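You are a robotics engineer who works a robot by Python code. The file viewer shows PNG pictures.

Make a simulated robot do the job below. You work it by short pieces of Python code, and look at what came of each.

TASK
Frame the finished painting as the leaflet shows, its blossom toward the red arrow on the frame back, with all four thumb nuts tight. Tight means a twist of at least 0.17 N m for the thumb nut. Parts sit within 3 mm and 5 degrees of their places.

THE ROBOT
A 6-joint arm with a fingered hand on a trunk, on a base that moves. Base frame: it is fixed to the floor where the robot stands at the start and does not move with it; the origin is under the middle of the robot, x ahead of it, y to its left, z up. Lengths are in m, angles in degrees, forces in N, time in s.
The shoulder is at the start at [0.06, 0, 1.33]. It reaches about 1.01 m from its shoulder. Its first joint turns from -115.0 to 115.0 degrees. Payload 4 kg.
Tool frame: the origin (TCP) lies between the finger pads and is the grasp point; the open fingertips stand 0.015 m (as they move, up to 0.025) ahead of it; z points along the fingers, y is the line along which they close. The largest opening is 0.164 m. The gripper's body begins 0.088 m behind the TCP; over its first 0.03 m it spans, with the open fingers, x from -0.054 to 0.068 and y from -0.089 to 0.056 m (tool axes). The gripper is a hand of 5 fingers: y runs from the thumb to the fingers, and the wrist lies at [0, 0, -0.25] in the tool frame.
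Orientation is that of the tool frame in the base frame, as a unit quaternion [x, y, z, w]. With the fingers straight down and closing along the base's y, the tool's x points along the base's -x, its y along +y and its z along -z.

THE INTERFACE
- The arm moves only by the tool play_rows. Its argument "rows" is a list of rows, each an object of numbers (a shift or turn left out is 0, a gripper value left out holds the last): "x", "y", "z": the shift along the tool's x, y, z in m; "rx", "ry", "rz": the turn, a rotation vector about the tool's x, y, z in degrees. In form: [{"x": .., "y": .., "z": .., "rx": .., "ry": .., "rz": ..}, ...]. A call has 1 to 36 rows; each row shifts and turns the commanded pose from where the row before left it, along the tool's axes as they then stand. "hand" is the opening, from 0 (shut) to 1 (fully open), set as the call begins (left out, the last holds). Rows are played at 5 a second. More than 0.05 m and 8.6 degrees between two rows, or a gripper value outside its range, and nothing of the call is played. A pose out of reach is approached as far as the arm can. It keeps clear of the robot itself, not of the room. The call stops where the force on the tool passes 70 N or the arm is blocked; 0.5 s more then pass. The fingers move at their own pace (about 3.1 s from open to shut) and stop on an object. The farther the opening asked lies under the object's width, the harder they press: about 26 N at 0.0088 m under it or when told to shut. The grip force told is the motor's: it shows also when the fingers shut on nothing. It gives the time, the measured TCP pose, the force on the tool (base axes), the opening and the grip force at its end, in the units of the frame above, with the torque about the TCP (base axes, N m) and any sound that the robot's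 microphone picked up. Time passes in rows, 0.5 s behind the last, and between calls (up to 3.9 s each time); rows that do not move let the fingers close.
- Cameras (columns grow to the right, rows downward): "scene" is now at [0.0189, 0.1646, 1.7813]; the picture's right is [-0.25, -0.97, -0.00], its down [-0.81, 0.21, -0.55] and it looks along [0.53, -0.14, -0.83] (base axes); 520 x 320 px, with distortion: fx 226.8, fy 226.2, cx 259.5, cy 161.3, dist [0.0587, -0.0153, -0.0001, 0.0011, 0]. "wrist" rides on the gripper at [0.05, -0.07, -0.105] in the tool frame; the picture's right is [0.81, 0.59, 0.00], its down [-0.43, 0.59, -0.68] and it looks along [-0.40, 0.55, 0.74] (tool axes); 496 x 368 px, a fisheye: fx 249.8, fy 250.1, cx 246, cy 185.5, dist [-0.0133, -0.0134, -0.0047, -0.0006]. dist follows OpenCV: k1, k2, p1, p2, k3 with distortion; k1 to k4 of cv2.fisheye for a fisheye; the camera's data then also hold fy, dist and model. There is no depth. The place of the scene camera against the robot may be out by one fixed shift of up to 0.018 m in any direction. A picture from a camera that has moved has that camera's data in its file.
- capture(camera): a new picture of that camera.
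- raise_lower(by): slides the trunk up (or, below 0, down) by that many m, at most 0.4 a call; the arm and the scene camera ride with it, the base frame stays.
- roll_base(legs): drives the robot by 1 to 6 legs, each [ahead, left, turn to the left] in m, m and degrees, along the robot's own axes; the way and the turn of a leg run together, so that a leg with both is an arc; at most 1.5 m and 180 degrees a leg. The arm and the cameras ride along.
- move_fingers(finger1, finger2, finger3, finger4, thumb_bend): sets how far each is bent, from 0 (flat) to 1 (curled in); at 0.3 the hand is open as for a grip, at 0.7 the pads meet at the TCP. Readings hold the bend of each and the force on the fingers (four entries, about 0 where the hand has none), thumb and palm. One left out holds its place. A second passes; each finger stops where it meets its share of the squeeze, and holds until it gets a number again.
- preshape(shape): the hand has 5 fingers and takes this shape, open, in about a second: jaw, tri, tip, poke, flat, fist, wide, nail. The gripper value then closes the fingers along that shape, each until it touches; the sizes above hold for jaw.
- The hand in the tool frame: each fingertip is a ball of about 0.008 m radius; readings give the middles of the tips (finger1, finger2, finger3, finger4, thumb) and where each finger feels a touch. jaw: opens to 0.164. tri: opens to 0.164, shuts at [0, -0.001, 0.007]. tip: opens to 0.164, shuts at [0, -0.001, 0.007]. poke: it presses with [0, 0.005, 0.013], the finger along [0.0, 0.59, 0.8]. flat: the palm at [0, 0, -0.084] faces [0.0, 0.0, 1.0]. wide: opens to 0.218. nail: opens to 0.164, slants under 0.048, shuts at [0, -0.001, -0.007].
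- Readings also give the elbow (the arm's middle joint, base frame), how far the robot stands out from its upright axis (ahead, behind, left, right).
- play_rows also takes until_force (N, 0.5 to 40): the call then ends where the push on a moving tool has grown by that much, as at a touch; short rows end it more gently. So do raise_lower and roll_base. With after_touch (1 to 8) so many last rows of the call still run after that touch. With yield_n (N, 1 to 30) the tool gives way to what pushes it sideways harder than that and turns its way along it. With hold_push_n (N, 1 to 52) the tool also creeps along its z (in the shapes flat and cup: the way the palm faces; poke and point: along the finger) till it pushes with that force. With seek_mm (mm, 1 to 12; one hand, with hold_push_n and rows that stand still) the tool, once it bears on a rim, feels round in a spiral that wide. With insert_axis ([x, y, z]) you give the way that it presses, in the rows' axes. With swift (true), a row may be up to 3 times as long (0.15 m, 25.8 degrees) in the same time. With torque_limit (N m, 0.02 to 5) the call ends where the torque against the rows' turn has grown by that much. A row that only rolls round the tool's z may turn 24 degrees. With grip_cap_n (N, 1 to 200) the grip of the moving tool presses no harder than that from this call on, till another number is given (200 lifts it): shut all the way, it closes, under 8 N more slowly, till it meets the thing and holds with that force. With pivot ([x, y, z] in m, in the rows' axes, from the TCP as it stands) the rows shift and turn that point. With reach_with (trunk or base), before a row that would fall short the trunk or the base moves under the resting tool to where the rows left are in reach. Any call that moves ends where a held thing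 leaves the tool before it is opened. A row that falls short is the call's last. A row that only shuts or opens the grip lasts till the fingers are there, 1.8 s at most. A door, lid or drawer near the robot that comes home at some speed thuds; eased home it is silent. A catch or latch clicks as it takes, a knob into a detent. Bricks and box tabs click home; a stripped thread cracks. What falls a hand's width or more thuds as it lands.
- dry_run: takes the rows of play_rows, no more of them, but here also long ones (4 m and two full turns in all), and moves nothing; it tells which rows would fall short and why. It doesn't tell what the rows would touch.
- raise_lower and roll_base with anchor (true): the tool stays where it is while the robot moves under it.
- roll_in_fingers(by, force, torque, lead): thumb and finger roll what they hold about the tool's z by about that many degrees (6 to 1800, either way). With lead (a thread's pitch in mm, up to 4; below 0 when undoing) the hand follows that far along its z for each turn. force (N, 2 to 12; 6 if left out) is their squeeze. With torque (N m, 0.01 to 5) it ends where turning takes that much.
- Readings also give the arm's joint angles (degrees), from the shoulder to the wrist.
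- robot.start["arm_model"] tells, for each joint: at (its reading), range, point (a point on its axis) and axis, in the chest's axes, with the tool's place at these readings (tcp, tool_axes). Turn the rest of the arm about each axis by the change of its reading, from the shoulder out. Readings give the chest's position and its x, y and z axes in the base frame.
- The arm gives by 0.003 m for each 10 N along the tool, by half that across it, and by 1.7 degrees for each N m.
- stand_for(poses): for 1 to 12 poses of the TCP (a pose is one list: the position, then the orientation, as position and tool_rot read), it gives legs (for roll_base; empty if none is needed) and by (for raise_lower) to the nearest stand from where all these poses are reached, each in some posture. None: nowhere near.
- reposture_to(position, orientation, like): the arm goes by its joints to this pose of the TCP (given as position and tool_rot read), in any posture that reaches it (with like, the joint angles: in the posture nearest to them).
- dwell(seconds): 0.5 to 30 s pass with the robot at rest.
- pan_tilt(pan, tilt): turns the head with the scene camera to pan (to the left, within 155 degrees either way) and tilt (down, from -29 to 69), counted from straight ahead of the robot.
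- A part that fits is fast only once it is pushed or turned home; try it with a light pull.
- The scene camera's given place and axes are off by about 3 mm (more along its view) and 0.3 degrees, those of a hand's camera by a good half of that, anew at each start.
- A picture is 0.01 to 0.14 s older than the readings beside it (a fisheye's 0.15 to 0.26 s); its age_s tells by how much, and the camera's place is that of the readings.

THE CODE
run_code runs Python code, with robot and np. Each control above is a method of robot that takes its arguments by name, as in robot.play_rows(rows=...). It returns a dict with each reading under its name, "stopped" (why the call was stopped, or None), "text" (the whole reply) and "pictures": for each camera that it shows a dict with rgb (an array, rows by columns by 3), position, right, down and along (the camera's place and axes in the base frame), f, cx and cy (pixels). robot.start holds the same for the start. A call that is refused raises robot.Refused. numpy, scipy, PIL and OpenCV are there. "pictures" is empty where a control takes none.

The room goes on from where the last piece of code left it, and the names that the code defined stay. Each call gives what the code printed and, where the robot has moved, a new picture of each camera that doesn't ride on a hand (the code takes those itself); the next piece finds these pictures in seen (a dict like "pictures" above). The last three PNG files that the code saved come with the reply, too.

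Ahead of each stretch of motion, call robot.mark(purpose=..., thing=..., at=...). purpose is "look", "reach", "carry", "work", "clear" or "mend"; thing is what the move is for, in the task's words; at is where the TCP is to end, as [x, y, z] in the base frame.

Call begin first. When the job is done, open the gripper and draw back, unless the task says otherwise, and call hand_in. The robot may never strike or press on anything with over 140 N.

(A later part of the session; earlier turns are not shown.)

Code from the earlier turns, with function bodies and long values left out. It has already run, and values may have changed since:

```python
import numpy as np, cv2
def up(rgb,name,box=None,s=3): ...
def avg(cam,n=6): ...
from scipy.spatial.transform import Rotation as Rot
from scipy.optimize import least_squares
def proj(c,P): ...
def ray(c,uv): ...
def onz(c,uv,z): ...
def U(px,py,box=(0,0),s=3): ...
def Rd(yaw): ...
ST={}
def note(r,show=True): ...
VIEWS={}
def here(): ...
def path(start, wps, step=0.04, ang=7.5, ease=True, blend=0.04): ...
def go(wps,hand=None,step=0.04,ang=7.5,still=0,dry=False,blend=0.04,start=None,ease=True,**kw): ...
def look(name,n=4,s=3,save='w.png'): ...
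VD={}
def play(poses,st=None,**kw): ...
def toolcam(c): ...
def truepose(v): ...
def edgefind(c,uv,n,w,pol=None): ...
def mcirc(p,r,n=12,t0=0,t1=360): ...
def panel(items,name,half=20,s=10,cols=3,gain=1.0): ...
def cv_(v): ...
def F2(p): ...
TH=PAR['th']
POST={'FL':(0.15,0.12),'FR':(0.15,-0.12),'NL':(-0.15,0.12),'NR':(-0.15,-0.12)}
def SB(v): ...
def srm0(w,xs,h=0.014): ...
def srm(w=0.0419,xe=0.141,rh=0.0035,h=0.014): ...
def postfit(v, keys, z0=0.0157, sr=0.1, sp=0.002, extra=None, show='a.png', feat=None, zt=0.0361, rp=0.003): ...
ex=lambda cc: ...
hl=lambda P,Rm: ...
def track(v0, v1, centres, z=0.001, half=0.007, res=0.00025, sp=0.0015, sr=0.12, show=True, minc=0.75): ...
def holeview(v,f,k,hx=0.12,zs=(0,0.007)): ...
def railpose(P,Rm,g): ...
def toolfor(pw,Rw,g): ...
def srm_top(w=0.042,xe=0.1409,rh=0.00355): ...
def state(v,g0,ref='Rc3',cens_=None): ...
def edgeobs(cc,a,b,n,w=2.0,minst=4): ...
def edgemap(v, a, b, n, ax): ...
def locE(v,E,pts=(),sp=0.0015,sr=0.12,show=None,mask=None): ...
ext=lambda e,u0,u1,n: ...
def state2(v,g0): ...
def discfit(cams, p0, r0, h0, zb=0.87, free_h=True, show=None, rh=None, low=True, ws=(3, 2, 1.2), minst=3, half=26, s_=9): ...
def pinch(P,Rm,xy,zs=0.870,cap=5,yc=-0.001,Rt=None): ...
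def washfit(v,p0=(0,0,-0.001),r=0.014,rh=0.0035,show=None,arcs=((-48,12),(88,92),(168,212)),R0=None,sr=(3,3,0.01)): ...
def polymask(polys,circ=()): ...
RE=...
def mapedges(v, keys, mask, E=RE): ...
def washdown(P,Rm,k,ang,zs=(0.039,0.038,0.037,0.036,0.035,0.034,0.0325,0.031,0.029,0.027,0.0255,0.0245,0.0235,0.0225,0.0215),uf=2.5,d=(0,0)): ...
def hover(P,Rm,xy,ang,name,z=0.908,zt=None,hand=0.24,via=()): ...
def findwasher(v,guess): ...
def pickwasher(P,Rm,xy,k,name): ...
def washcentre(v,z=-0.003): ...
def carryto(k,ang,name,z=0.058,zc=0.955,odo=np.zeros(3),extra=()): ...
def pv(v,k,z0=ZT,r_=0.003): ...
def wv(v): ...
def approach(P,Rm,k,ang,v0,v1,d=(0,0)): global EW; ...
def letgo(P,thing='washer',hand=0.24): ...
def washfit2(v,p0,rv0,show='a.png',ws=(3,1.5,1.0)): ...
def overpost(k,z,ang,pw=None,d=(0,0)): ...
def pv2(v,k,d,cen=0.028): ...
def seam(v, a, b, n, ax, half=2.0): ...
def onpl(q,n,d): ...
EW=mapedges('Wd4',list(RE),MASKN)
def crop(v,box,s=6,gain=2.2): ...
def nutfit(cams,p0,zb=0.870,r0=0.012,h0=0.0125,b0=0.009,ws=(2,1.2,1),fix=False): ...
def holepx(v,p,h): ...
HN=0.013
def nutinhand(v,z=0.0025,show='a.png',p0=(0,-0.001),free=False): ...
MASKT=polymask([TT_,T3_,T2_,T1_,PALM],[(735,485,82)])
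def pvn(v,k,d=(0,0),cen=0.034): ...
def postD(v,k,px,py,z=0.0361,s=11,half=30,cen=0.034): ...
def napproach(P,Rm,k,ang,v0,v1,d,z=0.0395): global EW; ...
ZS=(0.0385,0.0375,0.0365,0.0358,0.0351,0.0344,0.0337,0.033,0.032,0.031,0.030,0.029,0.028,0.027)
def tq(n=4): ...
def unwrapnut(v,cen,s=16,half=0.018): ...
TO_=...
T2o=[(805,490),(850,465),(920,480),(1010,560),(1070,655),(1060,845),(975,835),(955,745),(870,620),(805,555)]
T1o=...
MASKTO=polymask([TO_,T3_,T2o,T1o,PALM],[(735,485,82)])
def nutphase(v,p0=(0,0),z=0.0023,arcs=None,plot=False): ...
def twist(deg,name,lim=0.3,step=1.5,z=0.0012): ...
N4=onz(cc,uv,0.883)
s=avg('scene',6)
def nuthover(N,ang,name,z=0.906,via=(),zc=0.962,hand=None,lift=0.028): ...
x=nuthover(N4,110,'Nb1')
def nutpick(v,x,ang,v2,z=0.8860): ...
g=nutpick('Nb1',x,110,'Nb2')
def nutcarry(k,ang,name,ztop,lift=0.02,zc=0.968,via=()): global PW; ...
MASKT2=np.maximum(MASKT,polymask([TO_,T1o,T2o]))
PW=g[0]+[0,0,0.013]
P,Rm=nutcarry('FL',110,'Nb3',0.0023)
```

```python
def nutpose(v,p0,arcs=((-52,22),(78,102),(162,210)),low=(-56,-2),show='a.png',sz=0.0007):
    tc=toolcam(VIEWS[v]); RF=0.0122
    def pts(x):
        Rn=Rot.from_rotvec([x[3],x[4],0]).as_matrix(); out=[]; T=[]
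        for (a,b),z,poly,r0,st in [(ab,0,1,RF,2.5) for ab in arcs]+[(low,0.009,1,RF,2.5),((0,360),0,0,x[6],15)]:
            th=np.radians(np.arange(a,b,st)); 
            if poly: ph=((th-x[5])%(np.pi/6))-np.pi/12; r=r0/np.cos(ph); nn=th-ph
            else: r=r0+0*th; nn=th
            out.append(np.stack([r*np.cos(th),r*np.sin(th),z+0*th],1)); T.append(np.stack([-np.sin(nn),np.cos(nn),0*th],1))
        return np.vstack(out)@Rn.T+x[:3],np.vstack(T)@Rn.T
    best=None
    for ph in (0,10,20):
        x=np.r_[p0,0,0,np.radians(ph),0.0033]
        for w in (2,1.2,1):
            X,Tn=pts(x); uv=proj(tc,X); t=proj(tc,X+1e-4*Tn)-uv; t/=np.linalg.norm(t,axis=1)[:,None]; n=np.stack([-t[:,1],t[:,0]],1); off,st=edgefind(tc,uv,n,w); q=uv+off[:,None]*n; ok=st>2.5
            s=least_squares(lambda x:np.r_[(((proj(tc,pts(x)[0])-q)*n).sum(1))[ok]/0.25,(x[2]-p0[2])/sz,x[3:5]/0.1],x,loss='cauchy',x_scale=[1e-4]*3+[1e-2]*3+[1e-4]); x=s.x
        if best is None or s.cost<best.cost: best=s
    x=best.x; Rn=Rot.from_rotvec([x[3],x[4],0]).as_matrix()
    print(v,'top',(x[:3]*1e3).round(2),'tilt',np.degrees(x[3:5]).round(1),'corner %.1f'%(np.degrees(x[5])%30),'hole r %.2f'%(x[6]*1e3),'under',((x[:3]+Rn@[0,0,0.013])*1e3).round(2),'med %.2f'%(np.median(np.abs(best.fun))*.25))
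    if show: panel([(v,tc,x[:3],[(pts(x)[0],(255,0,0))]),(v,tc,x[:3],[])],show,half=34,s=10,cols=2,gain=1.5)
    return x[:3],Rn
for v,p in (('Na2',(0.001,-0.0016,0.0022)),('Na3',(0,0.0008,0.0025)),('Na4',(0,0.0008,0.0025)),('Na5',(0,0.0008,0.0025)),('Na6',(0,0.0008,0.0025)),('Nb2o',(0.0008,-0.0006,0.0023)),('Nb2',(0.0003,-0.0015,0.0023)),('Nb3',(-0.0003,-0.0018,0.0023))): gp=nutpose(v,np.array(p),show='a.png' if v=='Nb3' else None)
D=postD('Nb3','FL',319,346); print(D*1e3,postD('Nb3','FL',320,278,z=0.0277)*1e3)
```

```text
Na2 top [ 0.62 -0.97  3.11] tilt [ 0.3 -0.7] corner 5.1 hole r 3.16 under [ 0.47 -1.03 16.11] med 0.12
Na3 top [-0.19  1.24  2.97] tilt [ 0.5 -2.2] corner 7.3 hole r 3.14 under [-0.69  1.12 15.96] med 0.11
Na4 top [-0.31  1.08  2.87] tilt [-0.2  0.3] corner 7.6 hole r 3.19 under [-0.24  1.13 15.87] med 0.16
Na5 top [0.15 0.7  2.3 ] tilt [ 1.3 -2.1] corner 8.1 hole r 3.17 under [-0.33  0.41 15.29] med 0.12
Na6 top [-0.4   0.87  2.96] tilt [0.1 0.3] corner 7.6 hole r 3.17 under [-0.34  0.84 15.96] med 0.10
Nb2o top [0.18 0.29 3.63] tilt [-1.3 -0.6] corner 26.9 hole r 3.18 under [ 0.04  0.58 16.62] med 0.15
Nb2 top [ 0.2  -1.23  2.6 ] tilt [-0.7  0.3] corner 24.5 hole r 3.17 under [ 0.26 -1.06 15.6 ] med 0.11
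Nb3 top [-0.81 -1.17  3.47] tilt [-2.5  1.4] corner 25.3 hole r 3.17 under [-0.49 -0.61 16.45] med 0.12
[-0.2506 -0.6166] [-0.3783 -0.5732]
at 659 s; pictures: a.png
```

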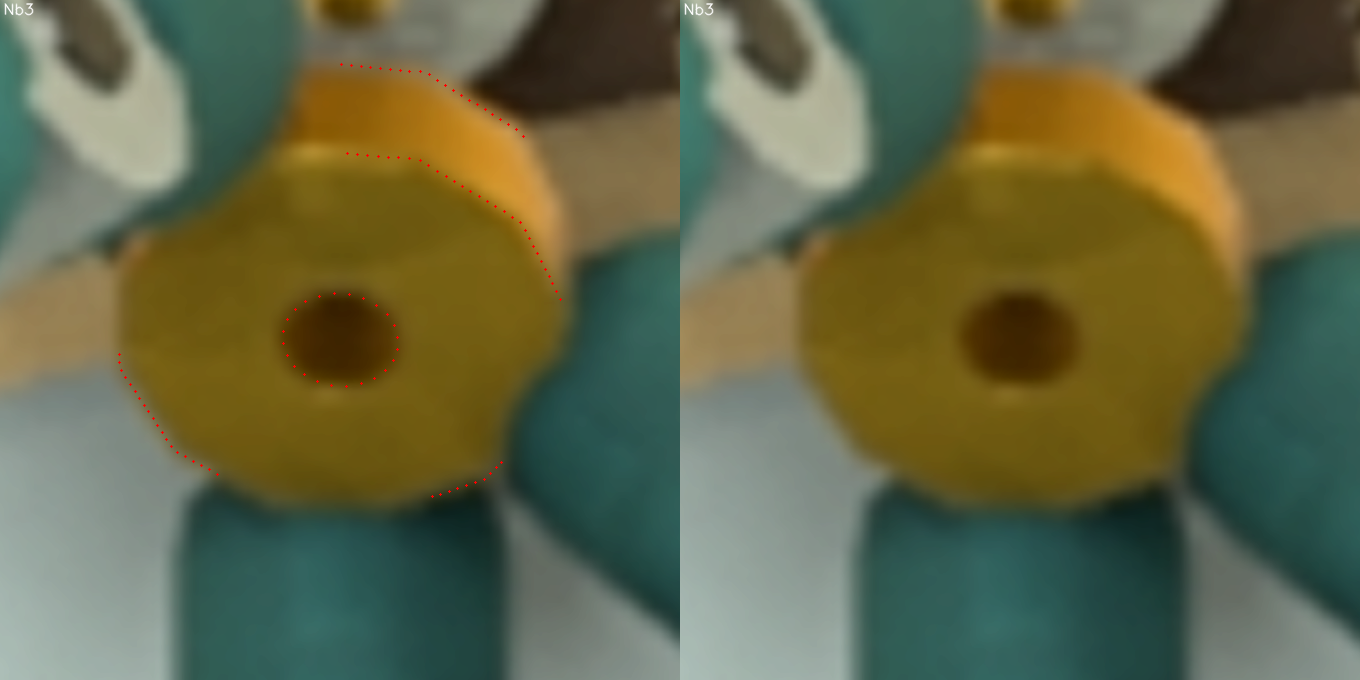

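```python
PW=np.array([-0.0004,-0.0014,0.0156])
def napproach(P,Rm,k,ang,v0,v1,d,z=0.0395):
    global EW
    EW=mapedges(v0,list(RE),MASKT2)
    Pt,Rt=overpost(k,z,ang,d=d); A=overpost(k,z+0.006,ang,d=d)[0]
    r=go([(A,Rt),(Pt,Rt)],start=(P,Rm),step=0.005,ang=1,blend=0.003,still=3)
    look(v1,n=8); VD[v1]=np.r_[VD[v0][:3]*0.5,VD[v0][3:]*0.7]
    P,Rm=locE(v1,EW,mask=MASKT2,sr=0.15,show='b.png'); nutpose(v1,PW-[0,0,0.013],show=None); print('off mm',((F2(P+Rm@PW)-np.r_[np.array(POST[k])+d,0])*1e3).round(1)); return P,Rm
P,Rm=napproach(P,Rm,'FL',110,'Nb3','Nb4',D)
it=pvn('Nb4','FL',D); it0=pvn('Nb3','FL',D); panel([it0,it],'a.png',half=30,s=11,cols=2,gain=1.5)
```

```text
t=661.2 P [0.7489, 0.0782, 0.9368] z [-0.003 -0.005 -1.   ] y [ 0.884  0.468 -0.005] F [-0.6, 0.4, -0.6] T [-0.01, -0.04, 0.02] w 0.0225 g 6.0 stop None
   > mean force: [0.31, -0.07, -0.42]
   > touch: [-, [0.0068, 0.0077, 0.0059], [-0.0072, 0.0082, 0.0068], -, [-0.0012, -0.0141, 0.0063]]
   > joints allow a turn about the tool's z of: [190.0, -150.0]
   cam-TCP [0.7484 0.0782 0.9371] err mm [ 0.5 -0.9 -0.6] deg [-0.32  0.19 -0.42]
[(19, 0.05), (20, -0.16), (12, 0.03), (10, -0.03), (17, -0.09), (11, 0.07)] vd [-0.8  0.2  0.6] [0.27 0.02 0.4 ] sd [0.46 0.21 0.42] pose [0.1507 0.1207 0.055 ] yaw-TH -70.02 [-0.05  0.21]
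Nb4 top [-0.3  -0.89  2.89] tilt [-0.6  1.1] corner 25.0 hole r 3.18 under [-0.06 -0.77 15.89] med 0.15
off mm [-0.3  0.4 39.4]
at 661 s; pictures: scene, w.png, b.png, a.png
```

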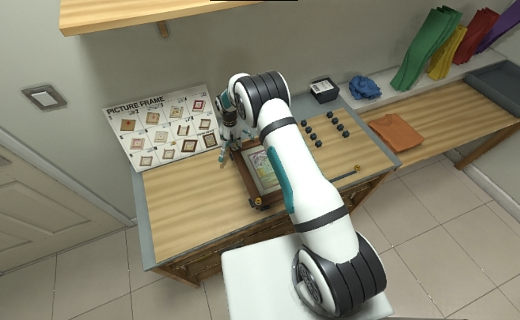

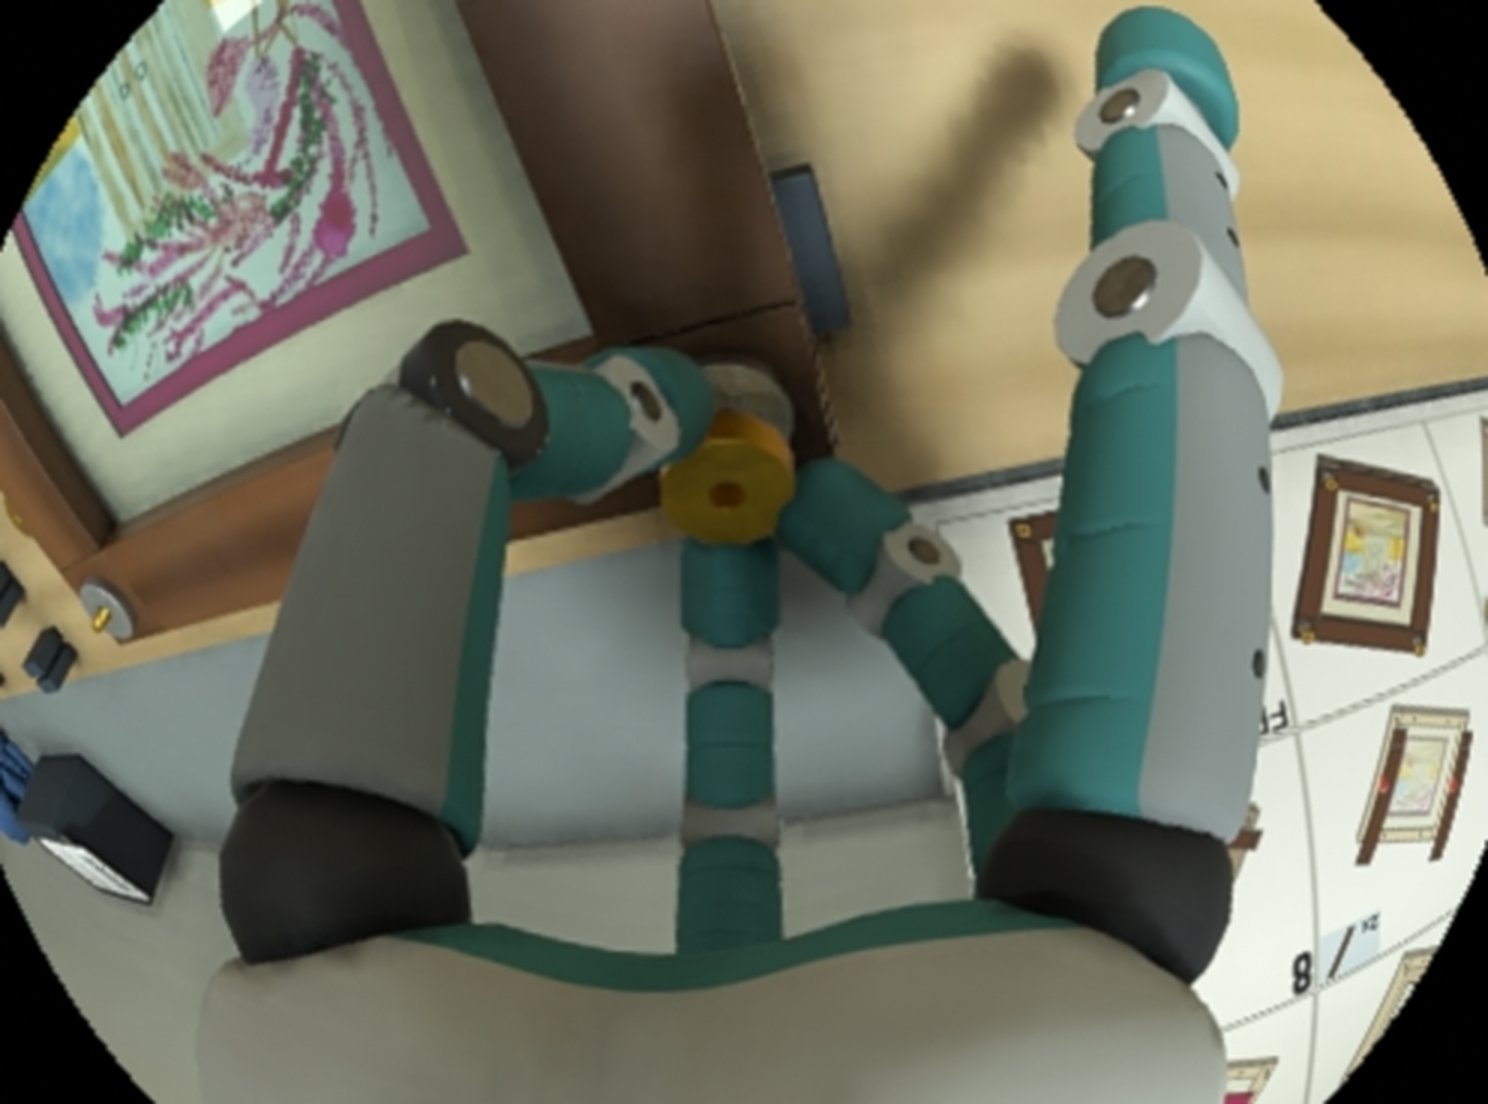

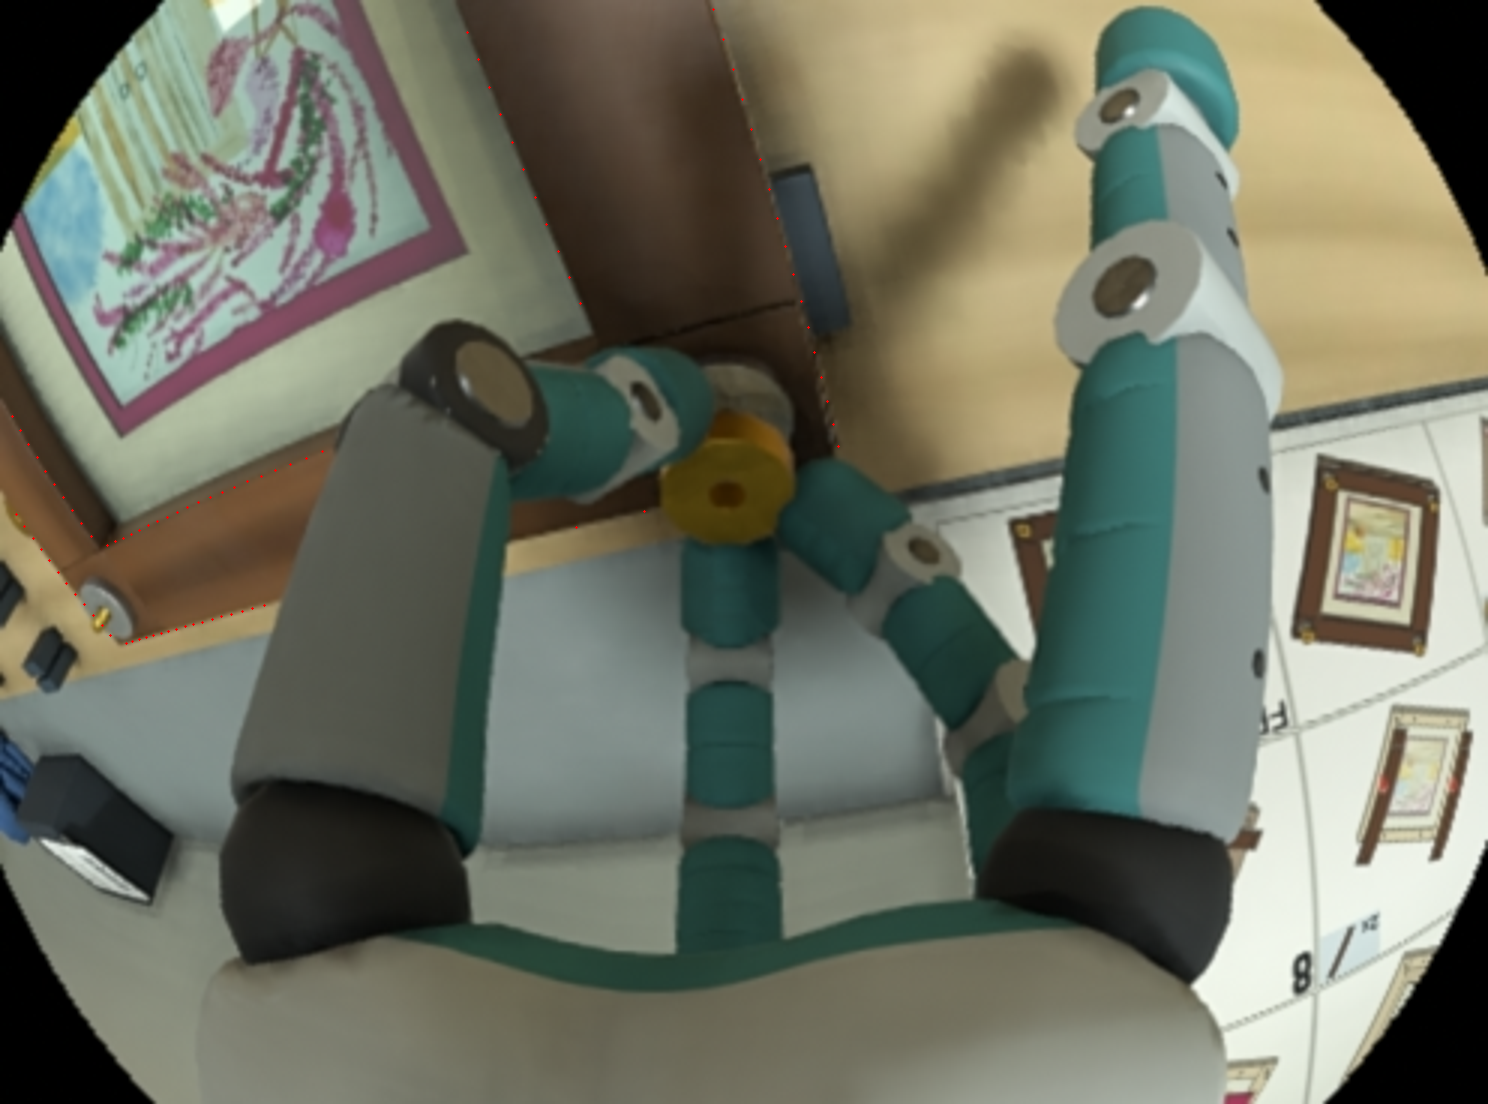

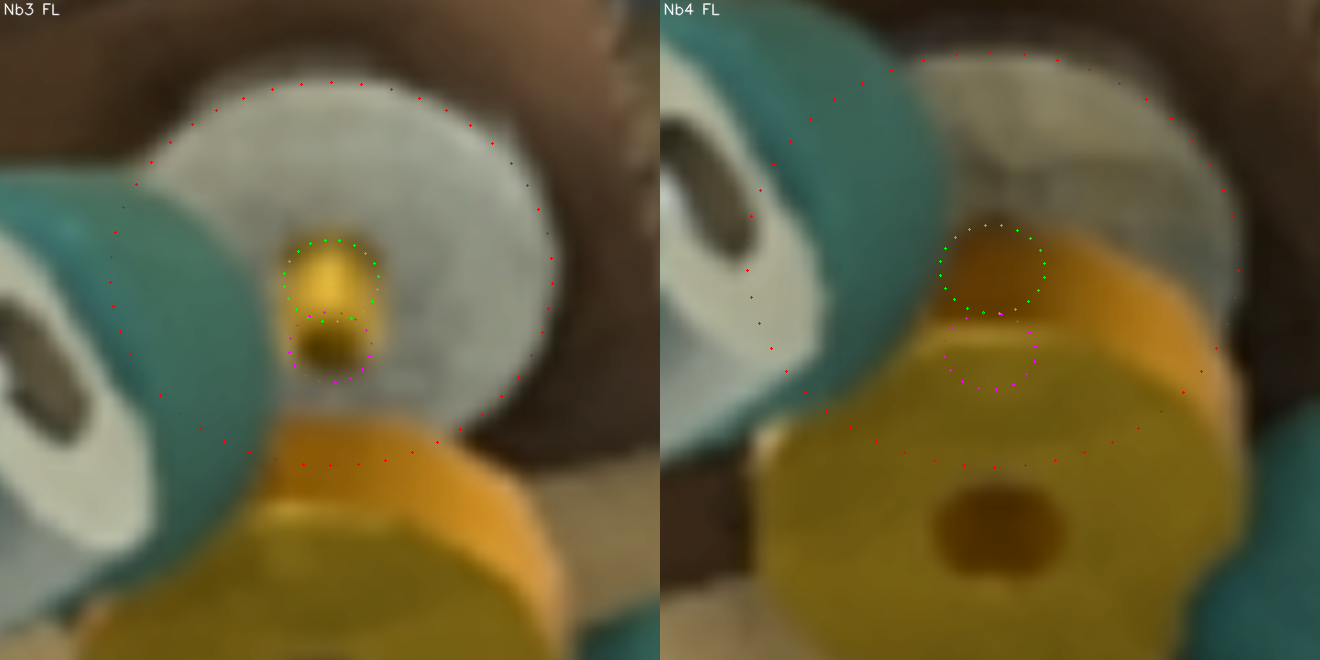

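```python
PW=np.array([-0.0001,-0.0010,0.0157])
def nutdown(P,Rm,k,ang,v0,v1,d):
    r=washdown(P,Rm,k,ang,ZS[:-2],uf=2.8,d=d)
    look(v1,n=8); VD[v1]=VD[v0].copy()
    P,Rm=locE(v1,EW,mask=MASKT2,sr=0.15); top,Rn=nutpose(v1,PW-[0,0,0.013]); print('top in frame mm',((F2(P+Rm@top)-np.r_[np.array(POST[k])+d,0])*1e3).round(1)); return P,Rm
P,Rm=nutdown(P,Rm,'FL',110,'Nb4','Nb5',D)
```

```text
t=664.2 P [0.7493, 0.0771, 0.9285] z [-0.003 -0.005 -1.   ] y [ 0.884  0.468 -0.005] F [1.2, 1.7, 1.4] T [0.03, 0.02, 0.0] w 0.0221 g 7.7 stop stopped in row 12: the force on the tool changed by as much as was asked; the commanded pose now lies on the row's line, as far along as the tool got
   > touch: [-, [0.0075, 0.0084, 0.0059], [-0.0075, 0.0079, 0.0062], -, [-0.0017, -0.0141, 0.0063]]
   > joints allow a turn about the tool's z of: [190.0, -150.0]
   > stopped in row 12: the force on the tool changed by as much as was asked; the commanded pose now lies on the row's line, as far along as the tool got
   cam-TCP [0.7486 0.0782 0.9287] yaw -62.20
[0.18, 0.66, 0.66, 0.27, 0.64] [0.0, 4.9, 3.8, 0.0, 6.3, 0.0]
[(22, -0.02), (20, 0.12), (11, 0.02), (8, -0.01), (15, -0.13), (11, 0.1)] vd [-0.1 -0.3  1. ] [0.23 0.16 0.44] sd [0.53 0.2  0.34] pose [0.1512 0.12   0.0469] yaw-TH -70.02 [-0.    0.24]
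Nb5 top [-0.05 -1.41  1.83] tilt [-1.2  0.4] corner 20.2 hole r 3.14 under [ 0.05 -1.15 14.83] med 0.15
top in frame mm [ 0.1  0.1 45. ]
at 664 s; pictures: scene, w.png, a.png
```

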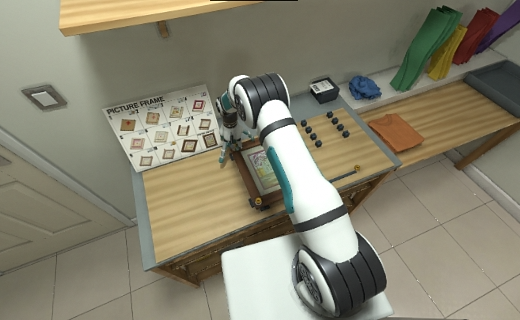

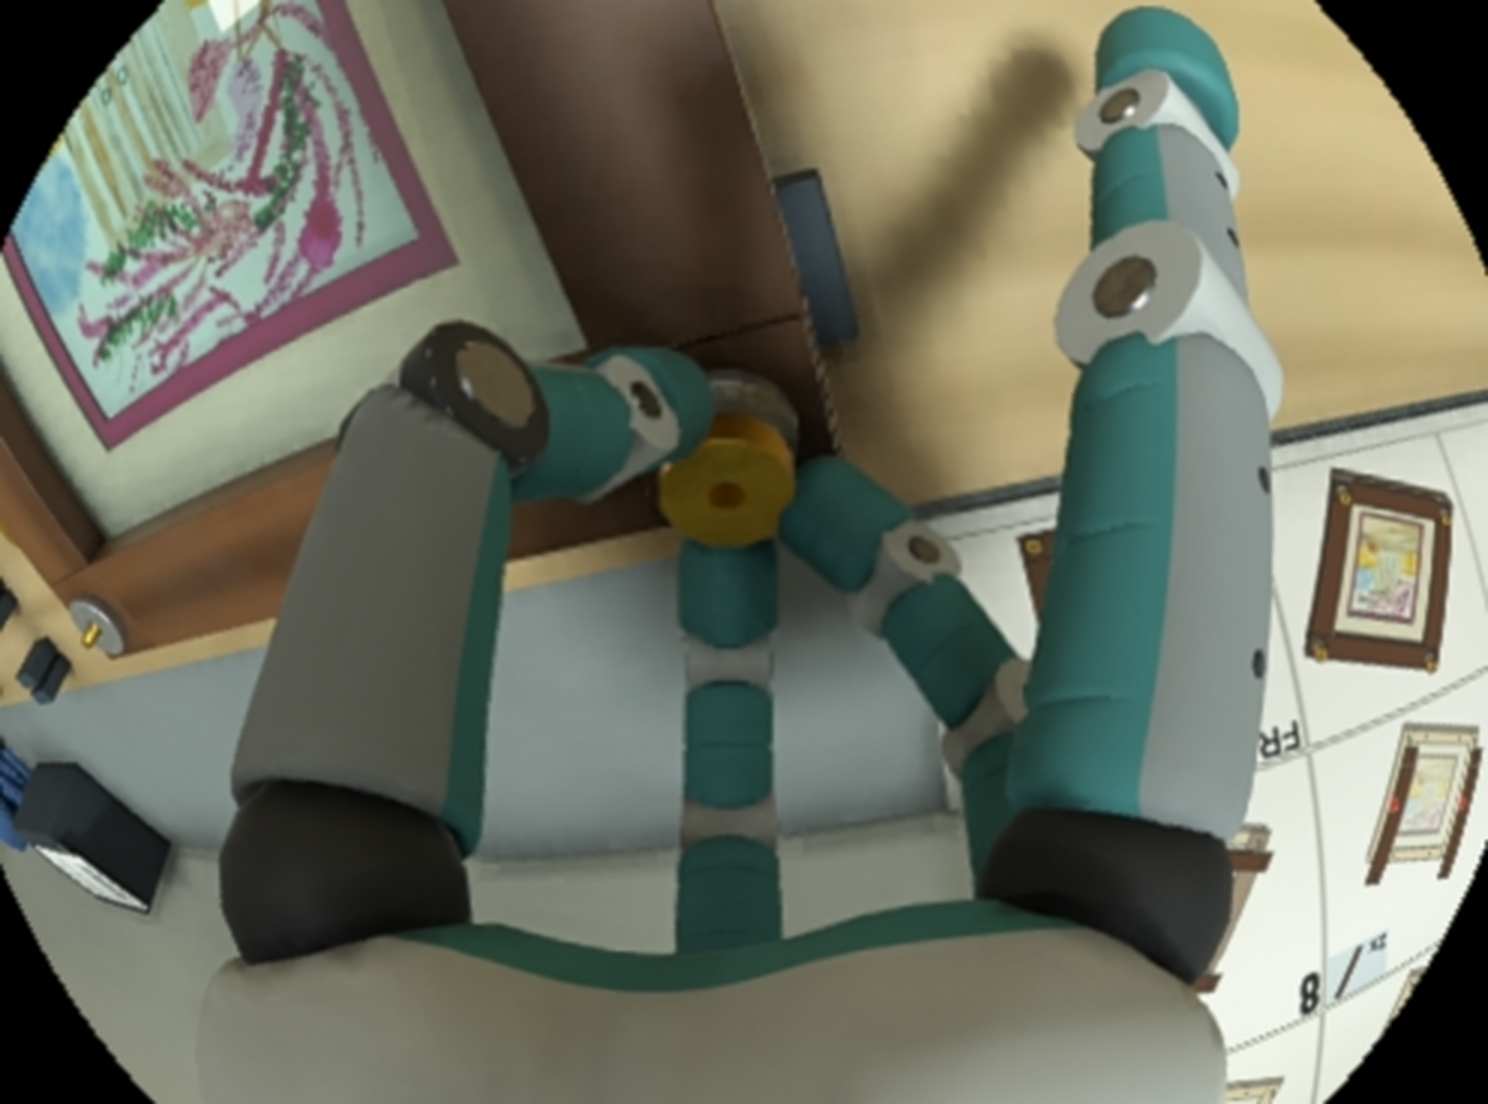

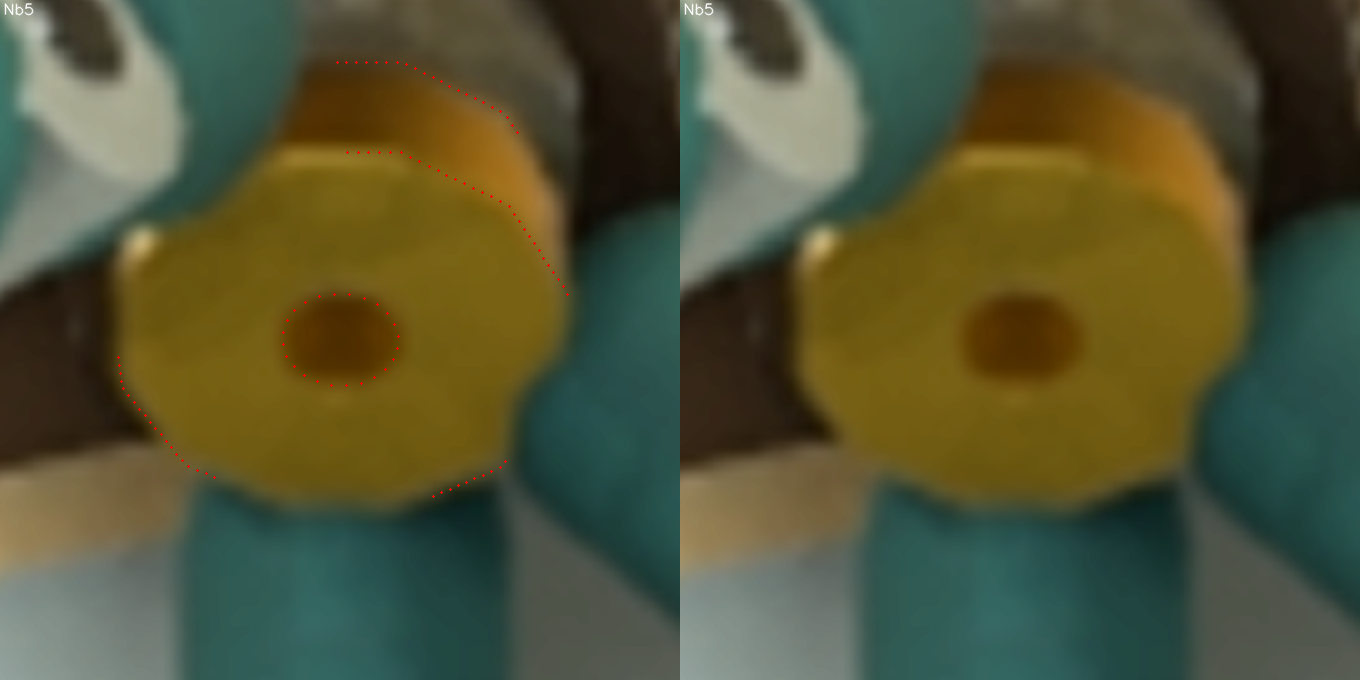

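```python
robot.mark(purpose='work',thing='thumb nut',at=[float(a) for a in P-[0,0,0.004]])
r=note(robot.play_rows(rows=[dict(y=-0.0006,z=-0.0002),dict(y=-0.0006,z=-0.0002)],grip_cap_n=200,hand=0.15)); print(r['finger forces'])
r=note(robot.roll_in_fingers(by=1620,lead=1.0,force=8))
def nutcheck(k,v0,v1,d):
    look(v1,n=8); VD[v1]=VD[v0].copy()
    P,Rm=locE(v1,EW,mask=MASKT2,sr=0.15); top,Rn=nutpose(v1,np.array([0,0,0.0022]),arcs=((-52,215),),sz=0.002); print('top in frame mm',((F2(P+Rm@top)-np.r_[np.array(POST[k])+d,0])*1e3).round(1)); nutphase(v1,top[:2],z=top[2],arcs=[(20,215)]); return P,Rm,top
P,Rm,top=nutcheck('FL','Nb5','Nb6',D)
```

```text
t=665.1 P [0.7481, 0.0756, 0.928] z [-0.003 -0.005 -1.   ] y [ 0.884  0.468 -0.005] F [1.2, 0.2, 0.0] T [0.01, -0.02, -0.02] w 0.0248 g 0.0 stop None
   > touch: [-, [0.0082, 0.0091, 0.0056], [-0.0073, 0.0101, 0.0071], -, -]
   > joints allow a turn about the tool's z of: [190.0, -150.0]
[0.1, 0.8, 0.6, 0.0, 0.0, 0.1]
t=728.2 P [0.7464, 0.0772, 0.9235] z [-0.013 -0.009 -1.   ] y [-0.793 -0.609  0.016] F [-0.2, 0.6, -0.3] T [0.0, 0.02, 0.01] w 0.0313 g 0.1 stop None
   > mean force: [0.09, -0.15, -0.59]
   > fingers rolled: 1070.0
   > strokes: 7
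[(17, -0.04), (8, -0.44), (27, -0.0), (16, -0.08), (6, -0.65), (38, 0.09)] vd [-0.8 -0.1  0. ] [ 0.23 -0.04  0.28] sd [0.35 0.36 0.48] pose [0.1495 0.1193 0.0421] yaw-TH 119.44 [-0.42  0.73]
Nb6 top [-0.89  1.55  2.63] tilt [-0.1 -0.8] corner 3.8 hole r 3.25 under [-1.08  1.57 15.63] med 0.13
top in frame mm [-2.  -0.1 39.5]
Nb6 n 98 centre [-0.9  1.5] flats 24.5 corner in tool 2.8 in frame 26.7 med 0.07 mm hand yaw 119.4
at 728 s; pictures: scene, w.png, a.png
```

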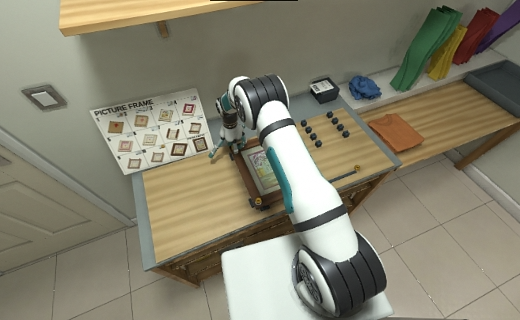

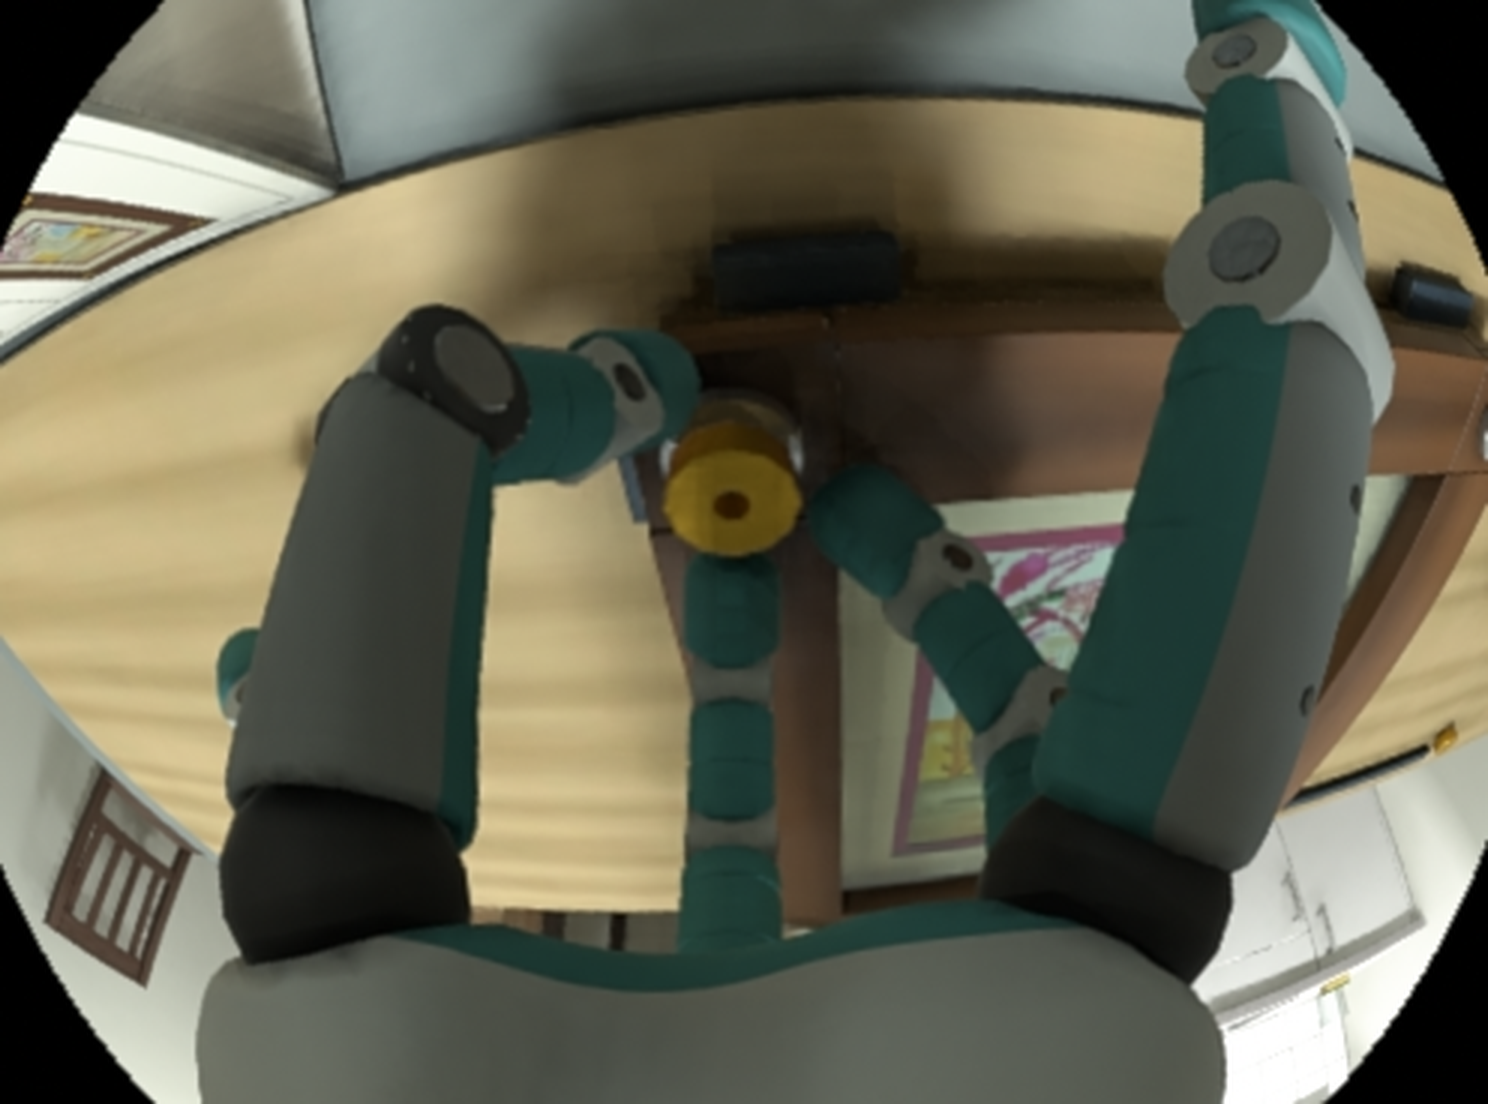

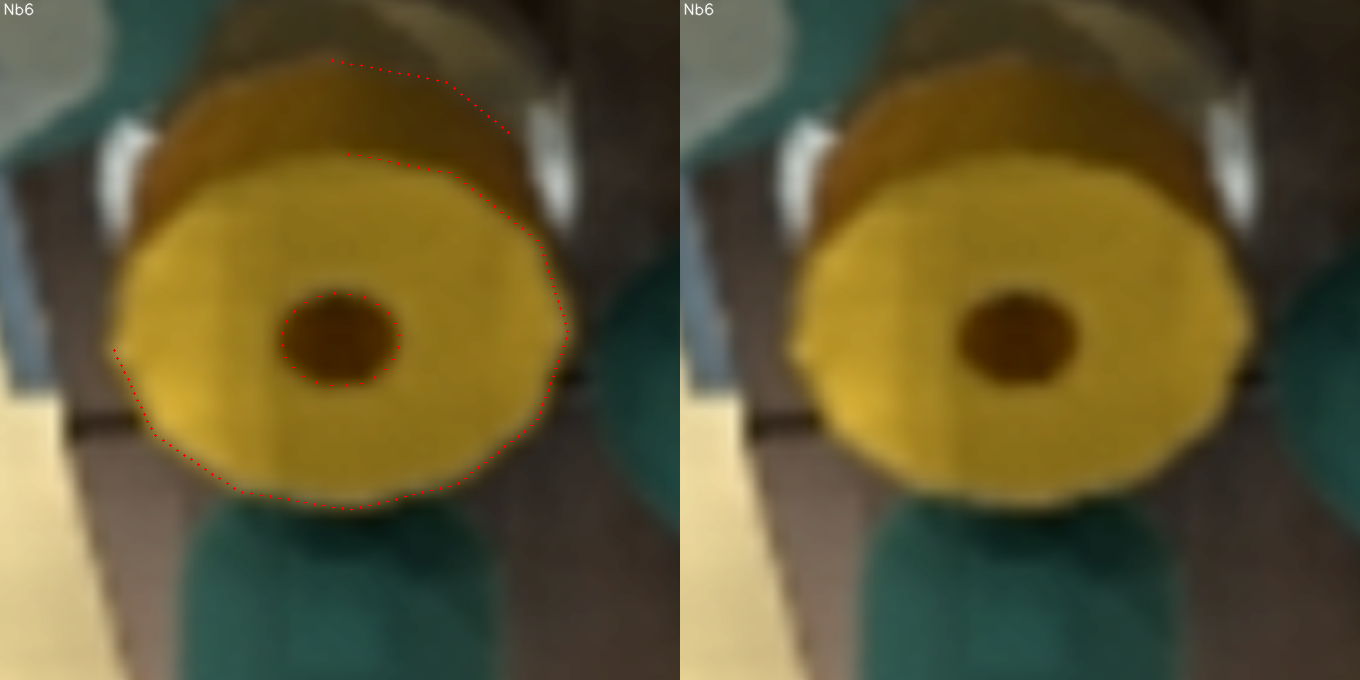

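```python
print(ST['text'])
cc=cv_('Nb6')
for p in [(338,190),(150,283),(5,360)]: print('now foot',p,F2(onz(cc,U(*p),0.87)).round(4))
for v,pts in (('Nb3',[(888,463),(1050,428),(1300,385),(1480,352)]),):
    for p in pts: print('before foot',p,F2(onz(cv_(v),U(*p),0.87)).round(4))
S_now=avg('scene',6); S0=robot.start['pictures']['scene'] if 'pictures' in robot.start else None
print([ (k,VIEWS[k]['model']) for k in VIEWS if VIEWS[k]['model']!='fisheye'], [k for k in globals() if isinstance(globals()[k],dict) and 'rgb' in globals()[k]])
up(S_now['rgb'],'a.png',(75,70,255,200),7)
up(s['rgb'],'b.png',(75,70,255,200),7)
```

```text
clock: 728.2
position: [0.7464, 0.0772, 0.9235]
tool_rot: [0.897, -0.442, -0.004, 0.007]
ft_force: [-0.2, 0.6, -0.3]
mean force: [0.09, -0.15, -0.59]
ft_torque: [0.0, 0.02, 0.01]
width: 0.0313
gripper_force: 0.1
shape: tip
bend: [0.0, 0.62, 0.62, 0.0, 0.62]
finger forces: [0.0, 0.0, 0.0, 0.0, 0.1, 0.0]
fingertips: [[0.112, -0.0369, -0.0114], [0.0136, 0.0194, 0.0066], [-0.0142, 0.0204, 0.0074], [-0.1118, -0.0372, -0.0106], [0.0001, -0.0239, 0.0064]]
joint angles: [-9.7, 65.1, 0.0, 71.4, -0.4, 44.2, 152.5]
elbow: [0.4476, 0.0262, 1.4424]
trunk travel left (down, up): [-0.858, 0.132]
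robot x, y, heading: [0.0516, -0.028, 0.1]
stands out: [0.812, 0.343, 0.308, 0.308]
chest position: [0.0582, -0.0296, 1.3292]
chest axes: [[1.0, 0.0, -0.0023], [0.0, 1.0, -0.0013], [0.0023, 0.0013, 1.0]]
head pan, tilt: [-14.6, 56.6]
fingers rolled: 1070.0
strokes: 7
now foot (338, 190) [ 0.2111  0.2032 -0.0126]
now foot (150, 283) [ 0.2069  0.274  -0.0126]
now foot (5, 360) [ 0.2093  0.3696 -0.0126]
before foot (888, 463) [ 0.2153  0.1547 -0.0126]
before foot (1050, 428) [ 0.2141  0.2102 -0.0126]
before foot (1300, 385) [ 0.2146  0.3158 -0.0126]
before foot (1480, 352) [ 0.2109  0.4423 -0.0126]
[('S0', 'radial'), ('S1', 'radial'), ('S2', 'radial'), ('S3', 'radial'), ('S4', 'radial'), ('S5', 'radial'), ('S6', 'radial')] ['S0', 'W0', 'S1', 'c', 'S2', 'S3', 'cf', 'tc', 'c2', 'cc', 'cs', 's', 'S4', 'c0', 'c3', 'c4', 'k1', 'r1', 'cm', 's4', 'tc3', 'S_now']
at 728 s; pictures: a.png, b.png
```

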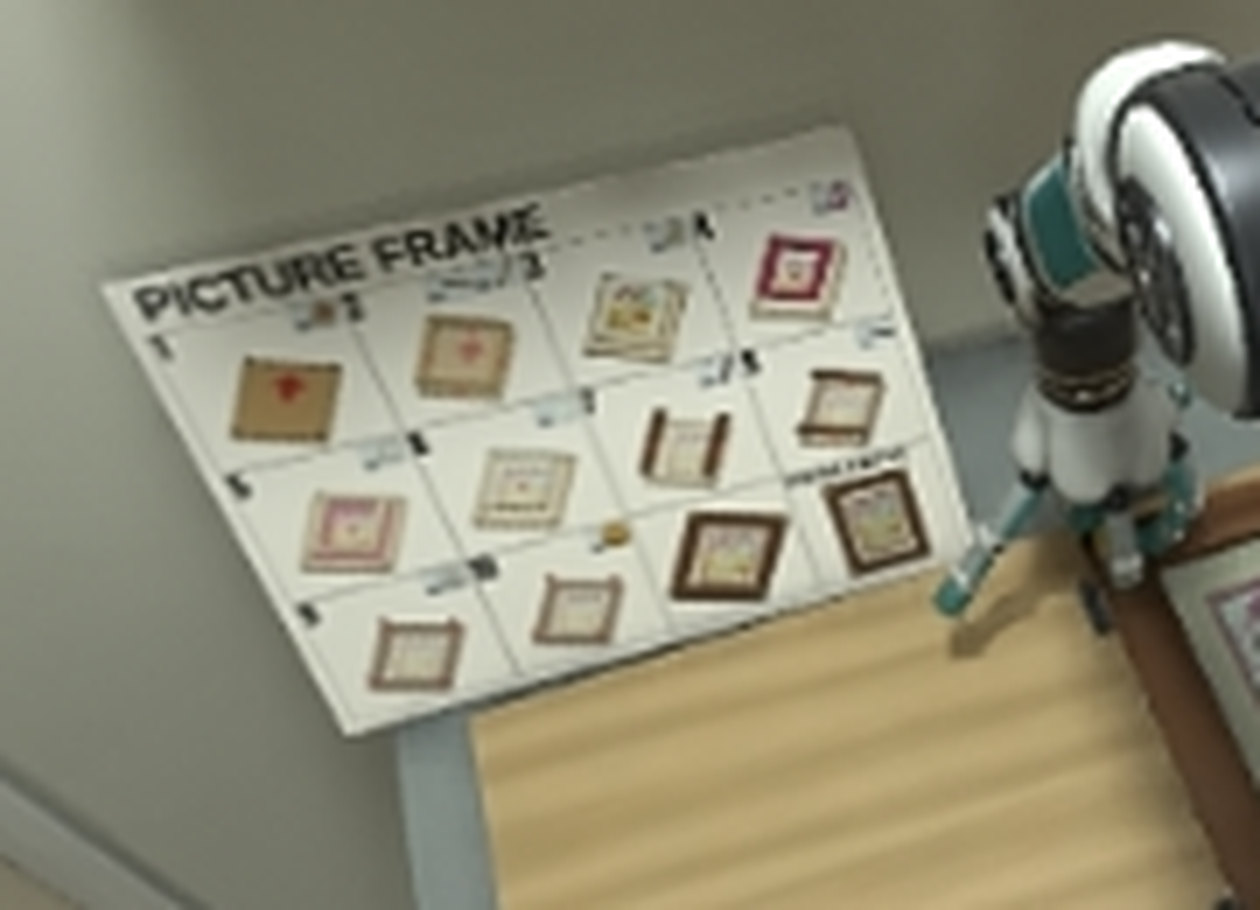

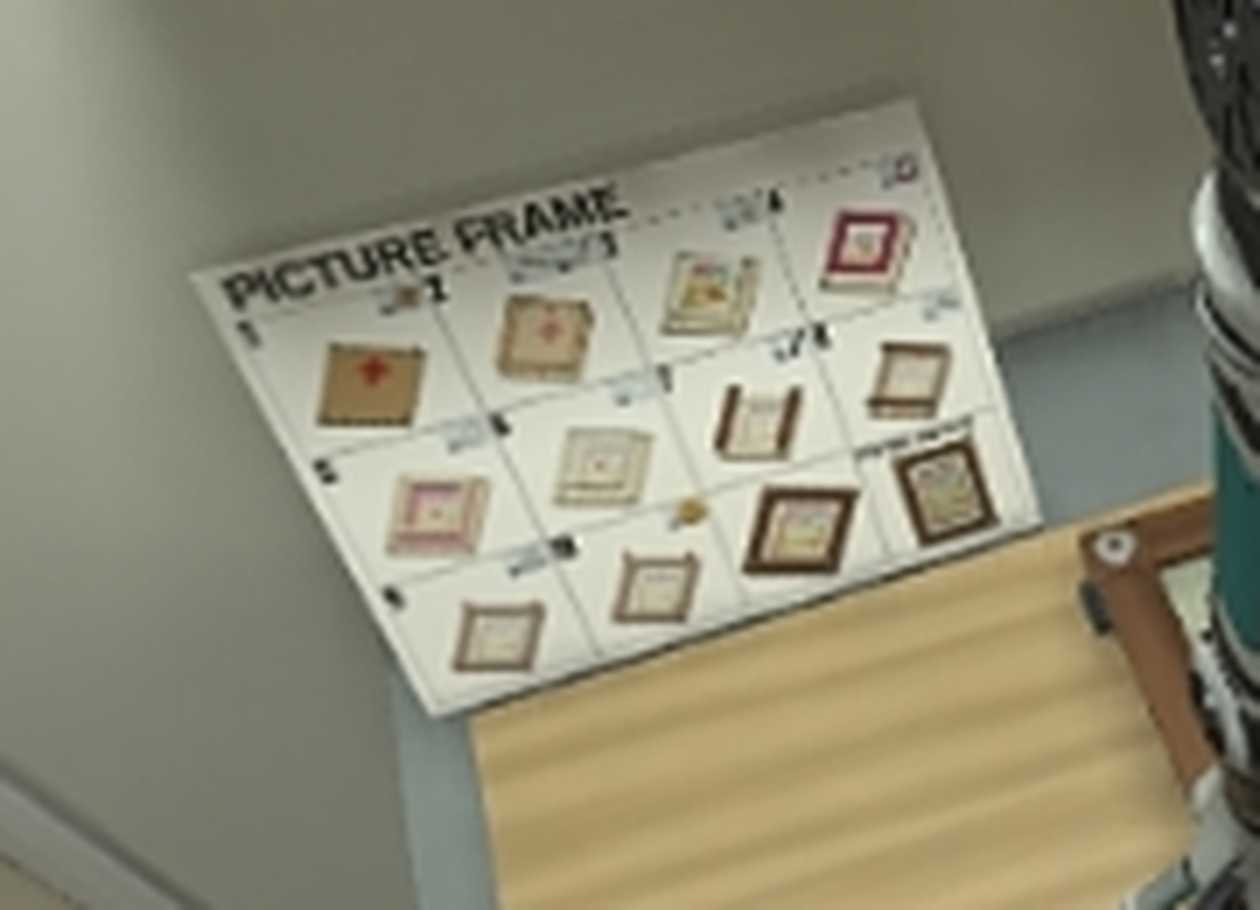

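```python
VD['Nb6']=np.zeros(6)
P,Rm=locE('Nb6',list(RE.values()),mask=MASKTO,sr=0.15,sp=0.003,show='b.png'); print('top in frame',((F2(P+Rm@top)-np.r_[np.array(POST['FL'])+D,0])*1e3).round(1))
cc=cv_('Nb6')
def onv(cc,uv,v):
    d=ray(cc,uv); a=F2(cc['position']); b=F2(cc['position']+d); return a+(b-a)*(v-a[1])/(b[1]-a[1])
c0=F2(onz(cc,U(338,190),0.87)); print(c0)
for p in [(338,188),(200,148),(80,113),(322,100),(305,3)]: print(p,onv(cc,U(*p),c0[1]).round(4))
items=[]
for v in ('Na6','Na7','Na8','Na17','Nb5','Nb6'):
    t,Rn=nutpose(v,np.array([0,0,0.0022]),arcs=((-52,215),) if v not in('Na6','Nb5') else ((-52,22),(78,102),(162,210)),show=None,sz=0.001)
    ax=truepose(v)[1].T@[0,0,-1]
    tc=toolcam(VIEWS[v]); items.append((v,tc,t+[0,0,0.009],[(mcirc(t+ax*h,0.014,60,-150,40)[0],col) for h,col in ((0.013,(0,255,0)),(0.017,(255,0,0)))]))
panel(items,'a.png',half=28,s=8,cols=3,gain=2.0)
```

```text
[(21, 0.14), (11, -0.32), (27, 0.09), (16, -0.21), (9, 0.15), (39, -0.05)] vd [ 0.9 -1.5  1.3] [ 0.63  0.26 -0.02] sd [0.42 0.4  0.48] pose [0.1507 0.119  0.0438] yaw-TH 119.14 [-0.02  1.03]
top in frame [-0.9 -0.4 41.2]
[ 0.2121  0.2042 -0.0126]
(338, 188) [ 0.2126  0.2042 -0.0129]
(200, 148) [0.2374 0.2042 0.0315]
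(80, 113) [0.2551 0.2042 0.0596]
(322, 100) [ 0.2353  0.2042 -0.017 ]
(305, 3) [ 0.2622  0.2042 -0.0197]
Na6 top [-0.39  0.85  2.95] tilt [0.1 0.2] corner 7.3 hole r 3.18 under [-0.33  0.82 15.95] med 0.12
Na7 top [-0.96 -0.13  2.83] tilt [0.8 0.8] corner 6.8 hole r 3.10 under [-0.77 -0.31 15.83] med 0.13
Na8 top [0.49 0.23 2.33] tilt [1.4 0.8] corner 8.6 hole r 3.16 under [ 0.68 -0.09 15.32] med 0.13
Na17 top [-1.25  0.13  2.48] tilt [ 0.8 -1.1] corner 19.2 hole r 3.18 under [-1.49 -0.04 15.47] med 0.11
Nb5 top [-0.03 -1.45  1.78] tilt [-1.3  0.4] corner 19.9 hole r 3.14 under [ 0.05 -1.15 14.77] med 0.16
Nb6 top [-0.84  1.48  2.52] tilt [-0.1 -0.8] corner 3.7 hole r 3.25 under [-1.02  1.49 15.52] med 0.13
at 728 s; pictures: b.png, a.png
```

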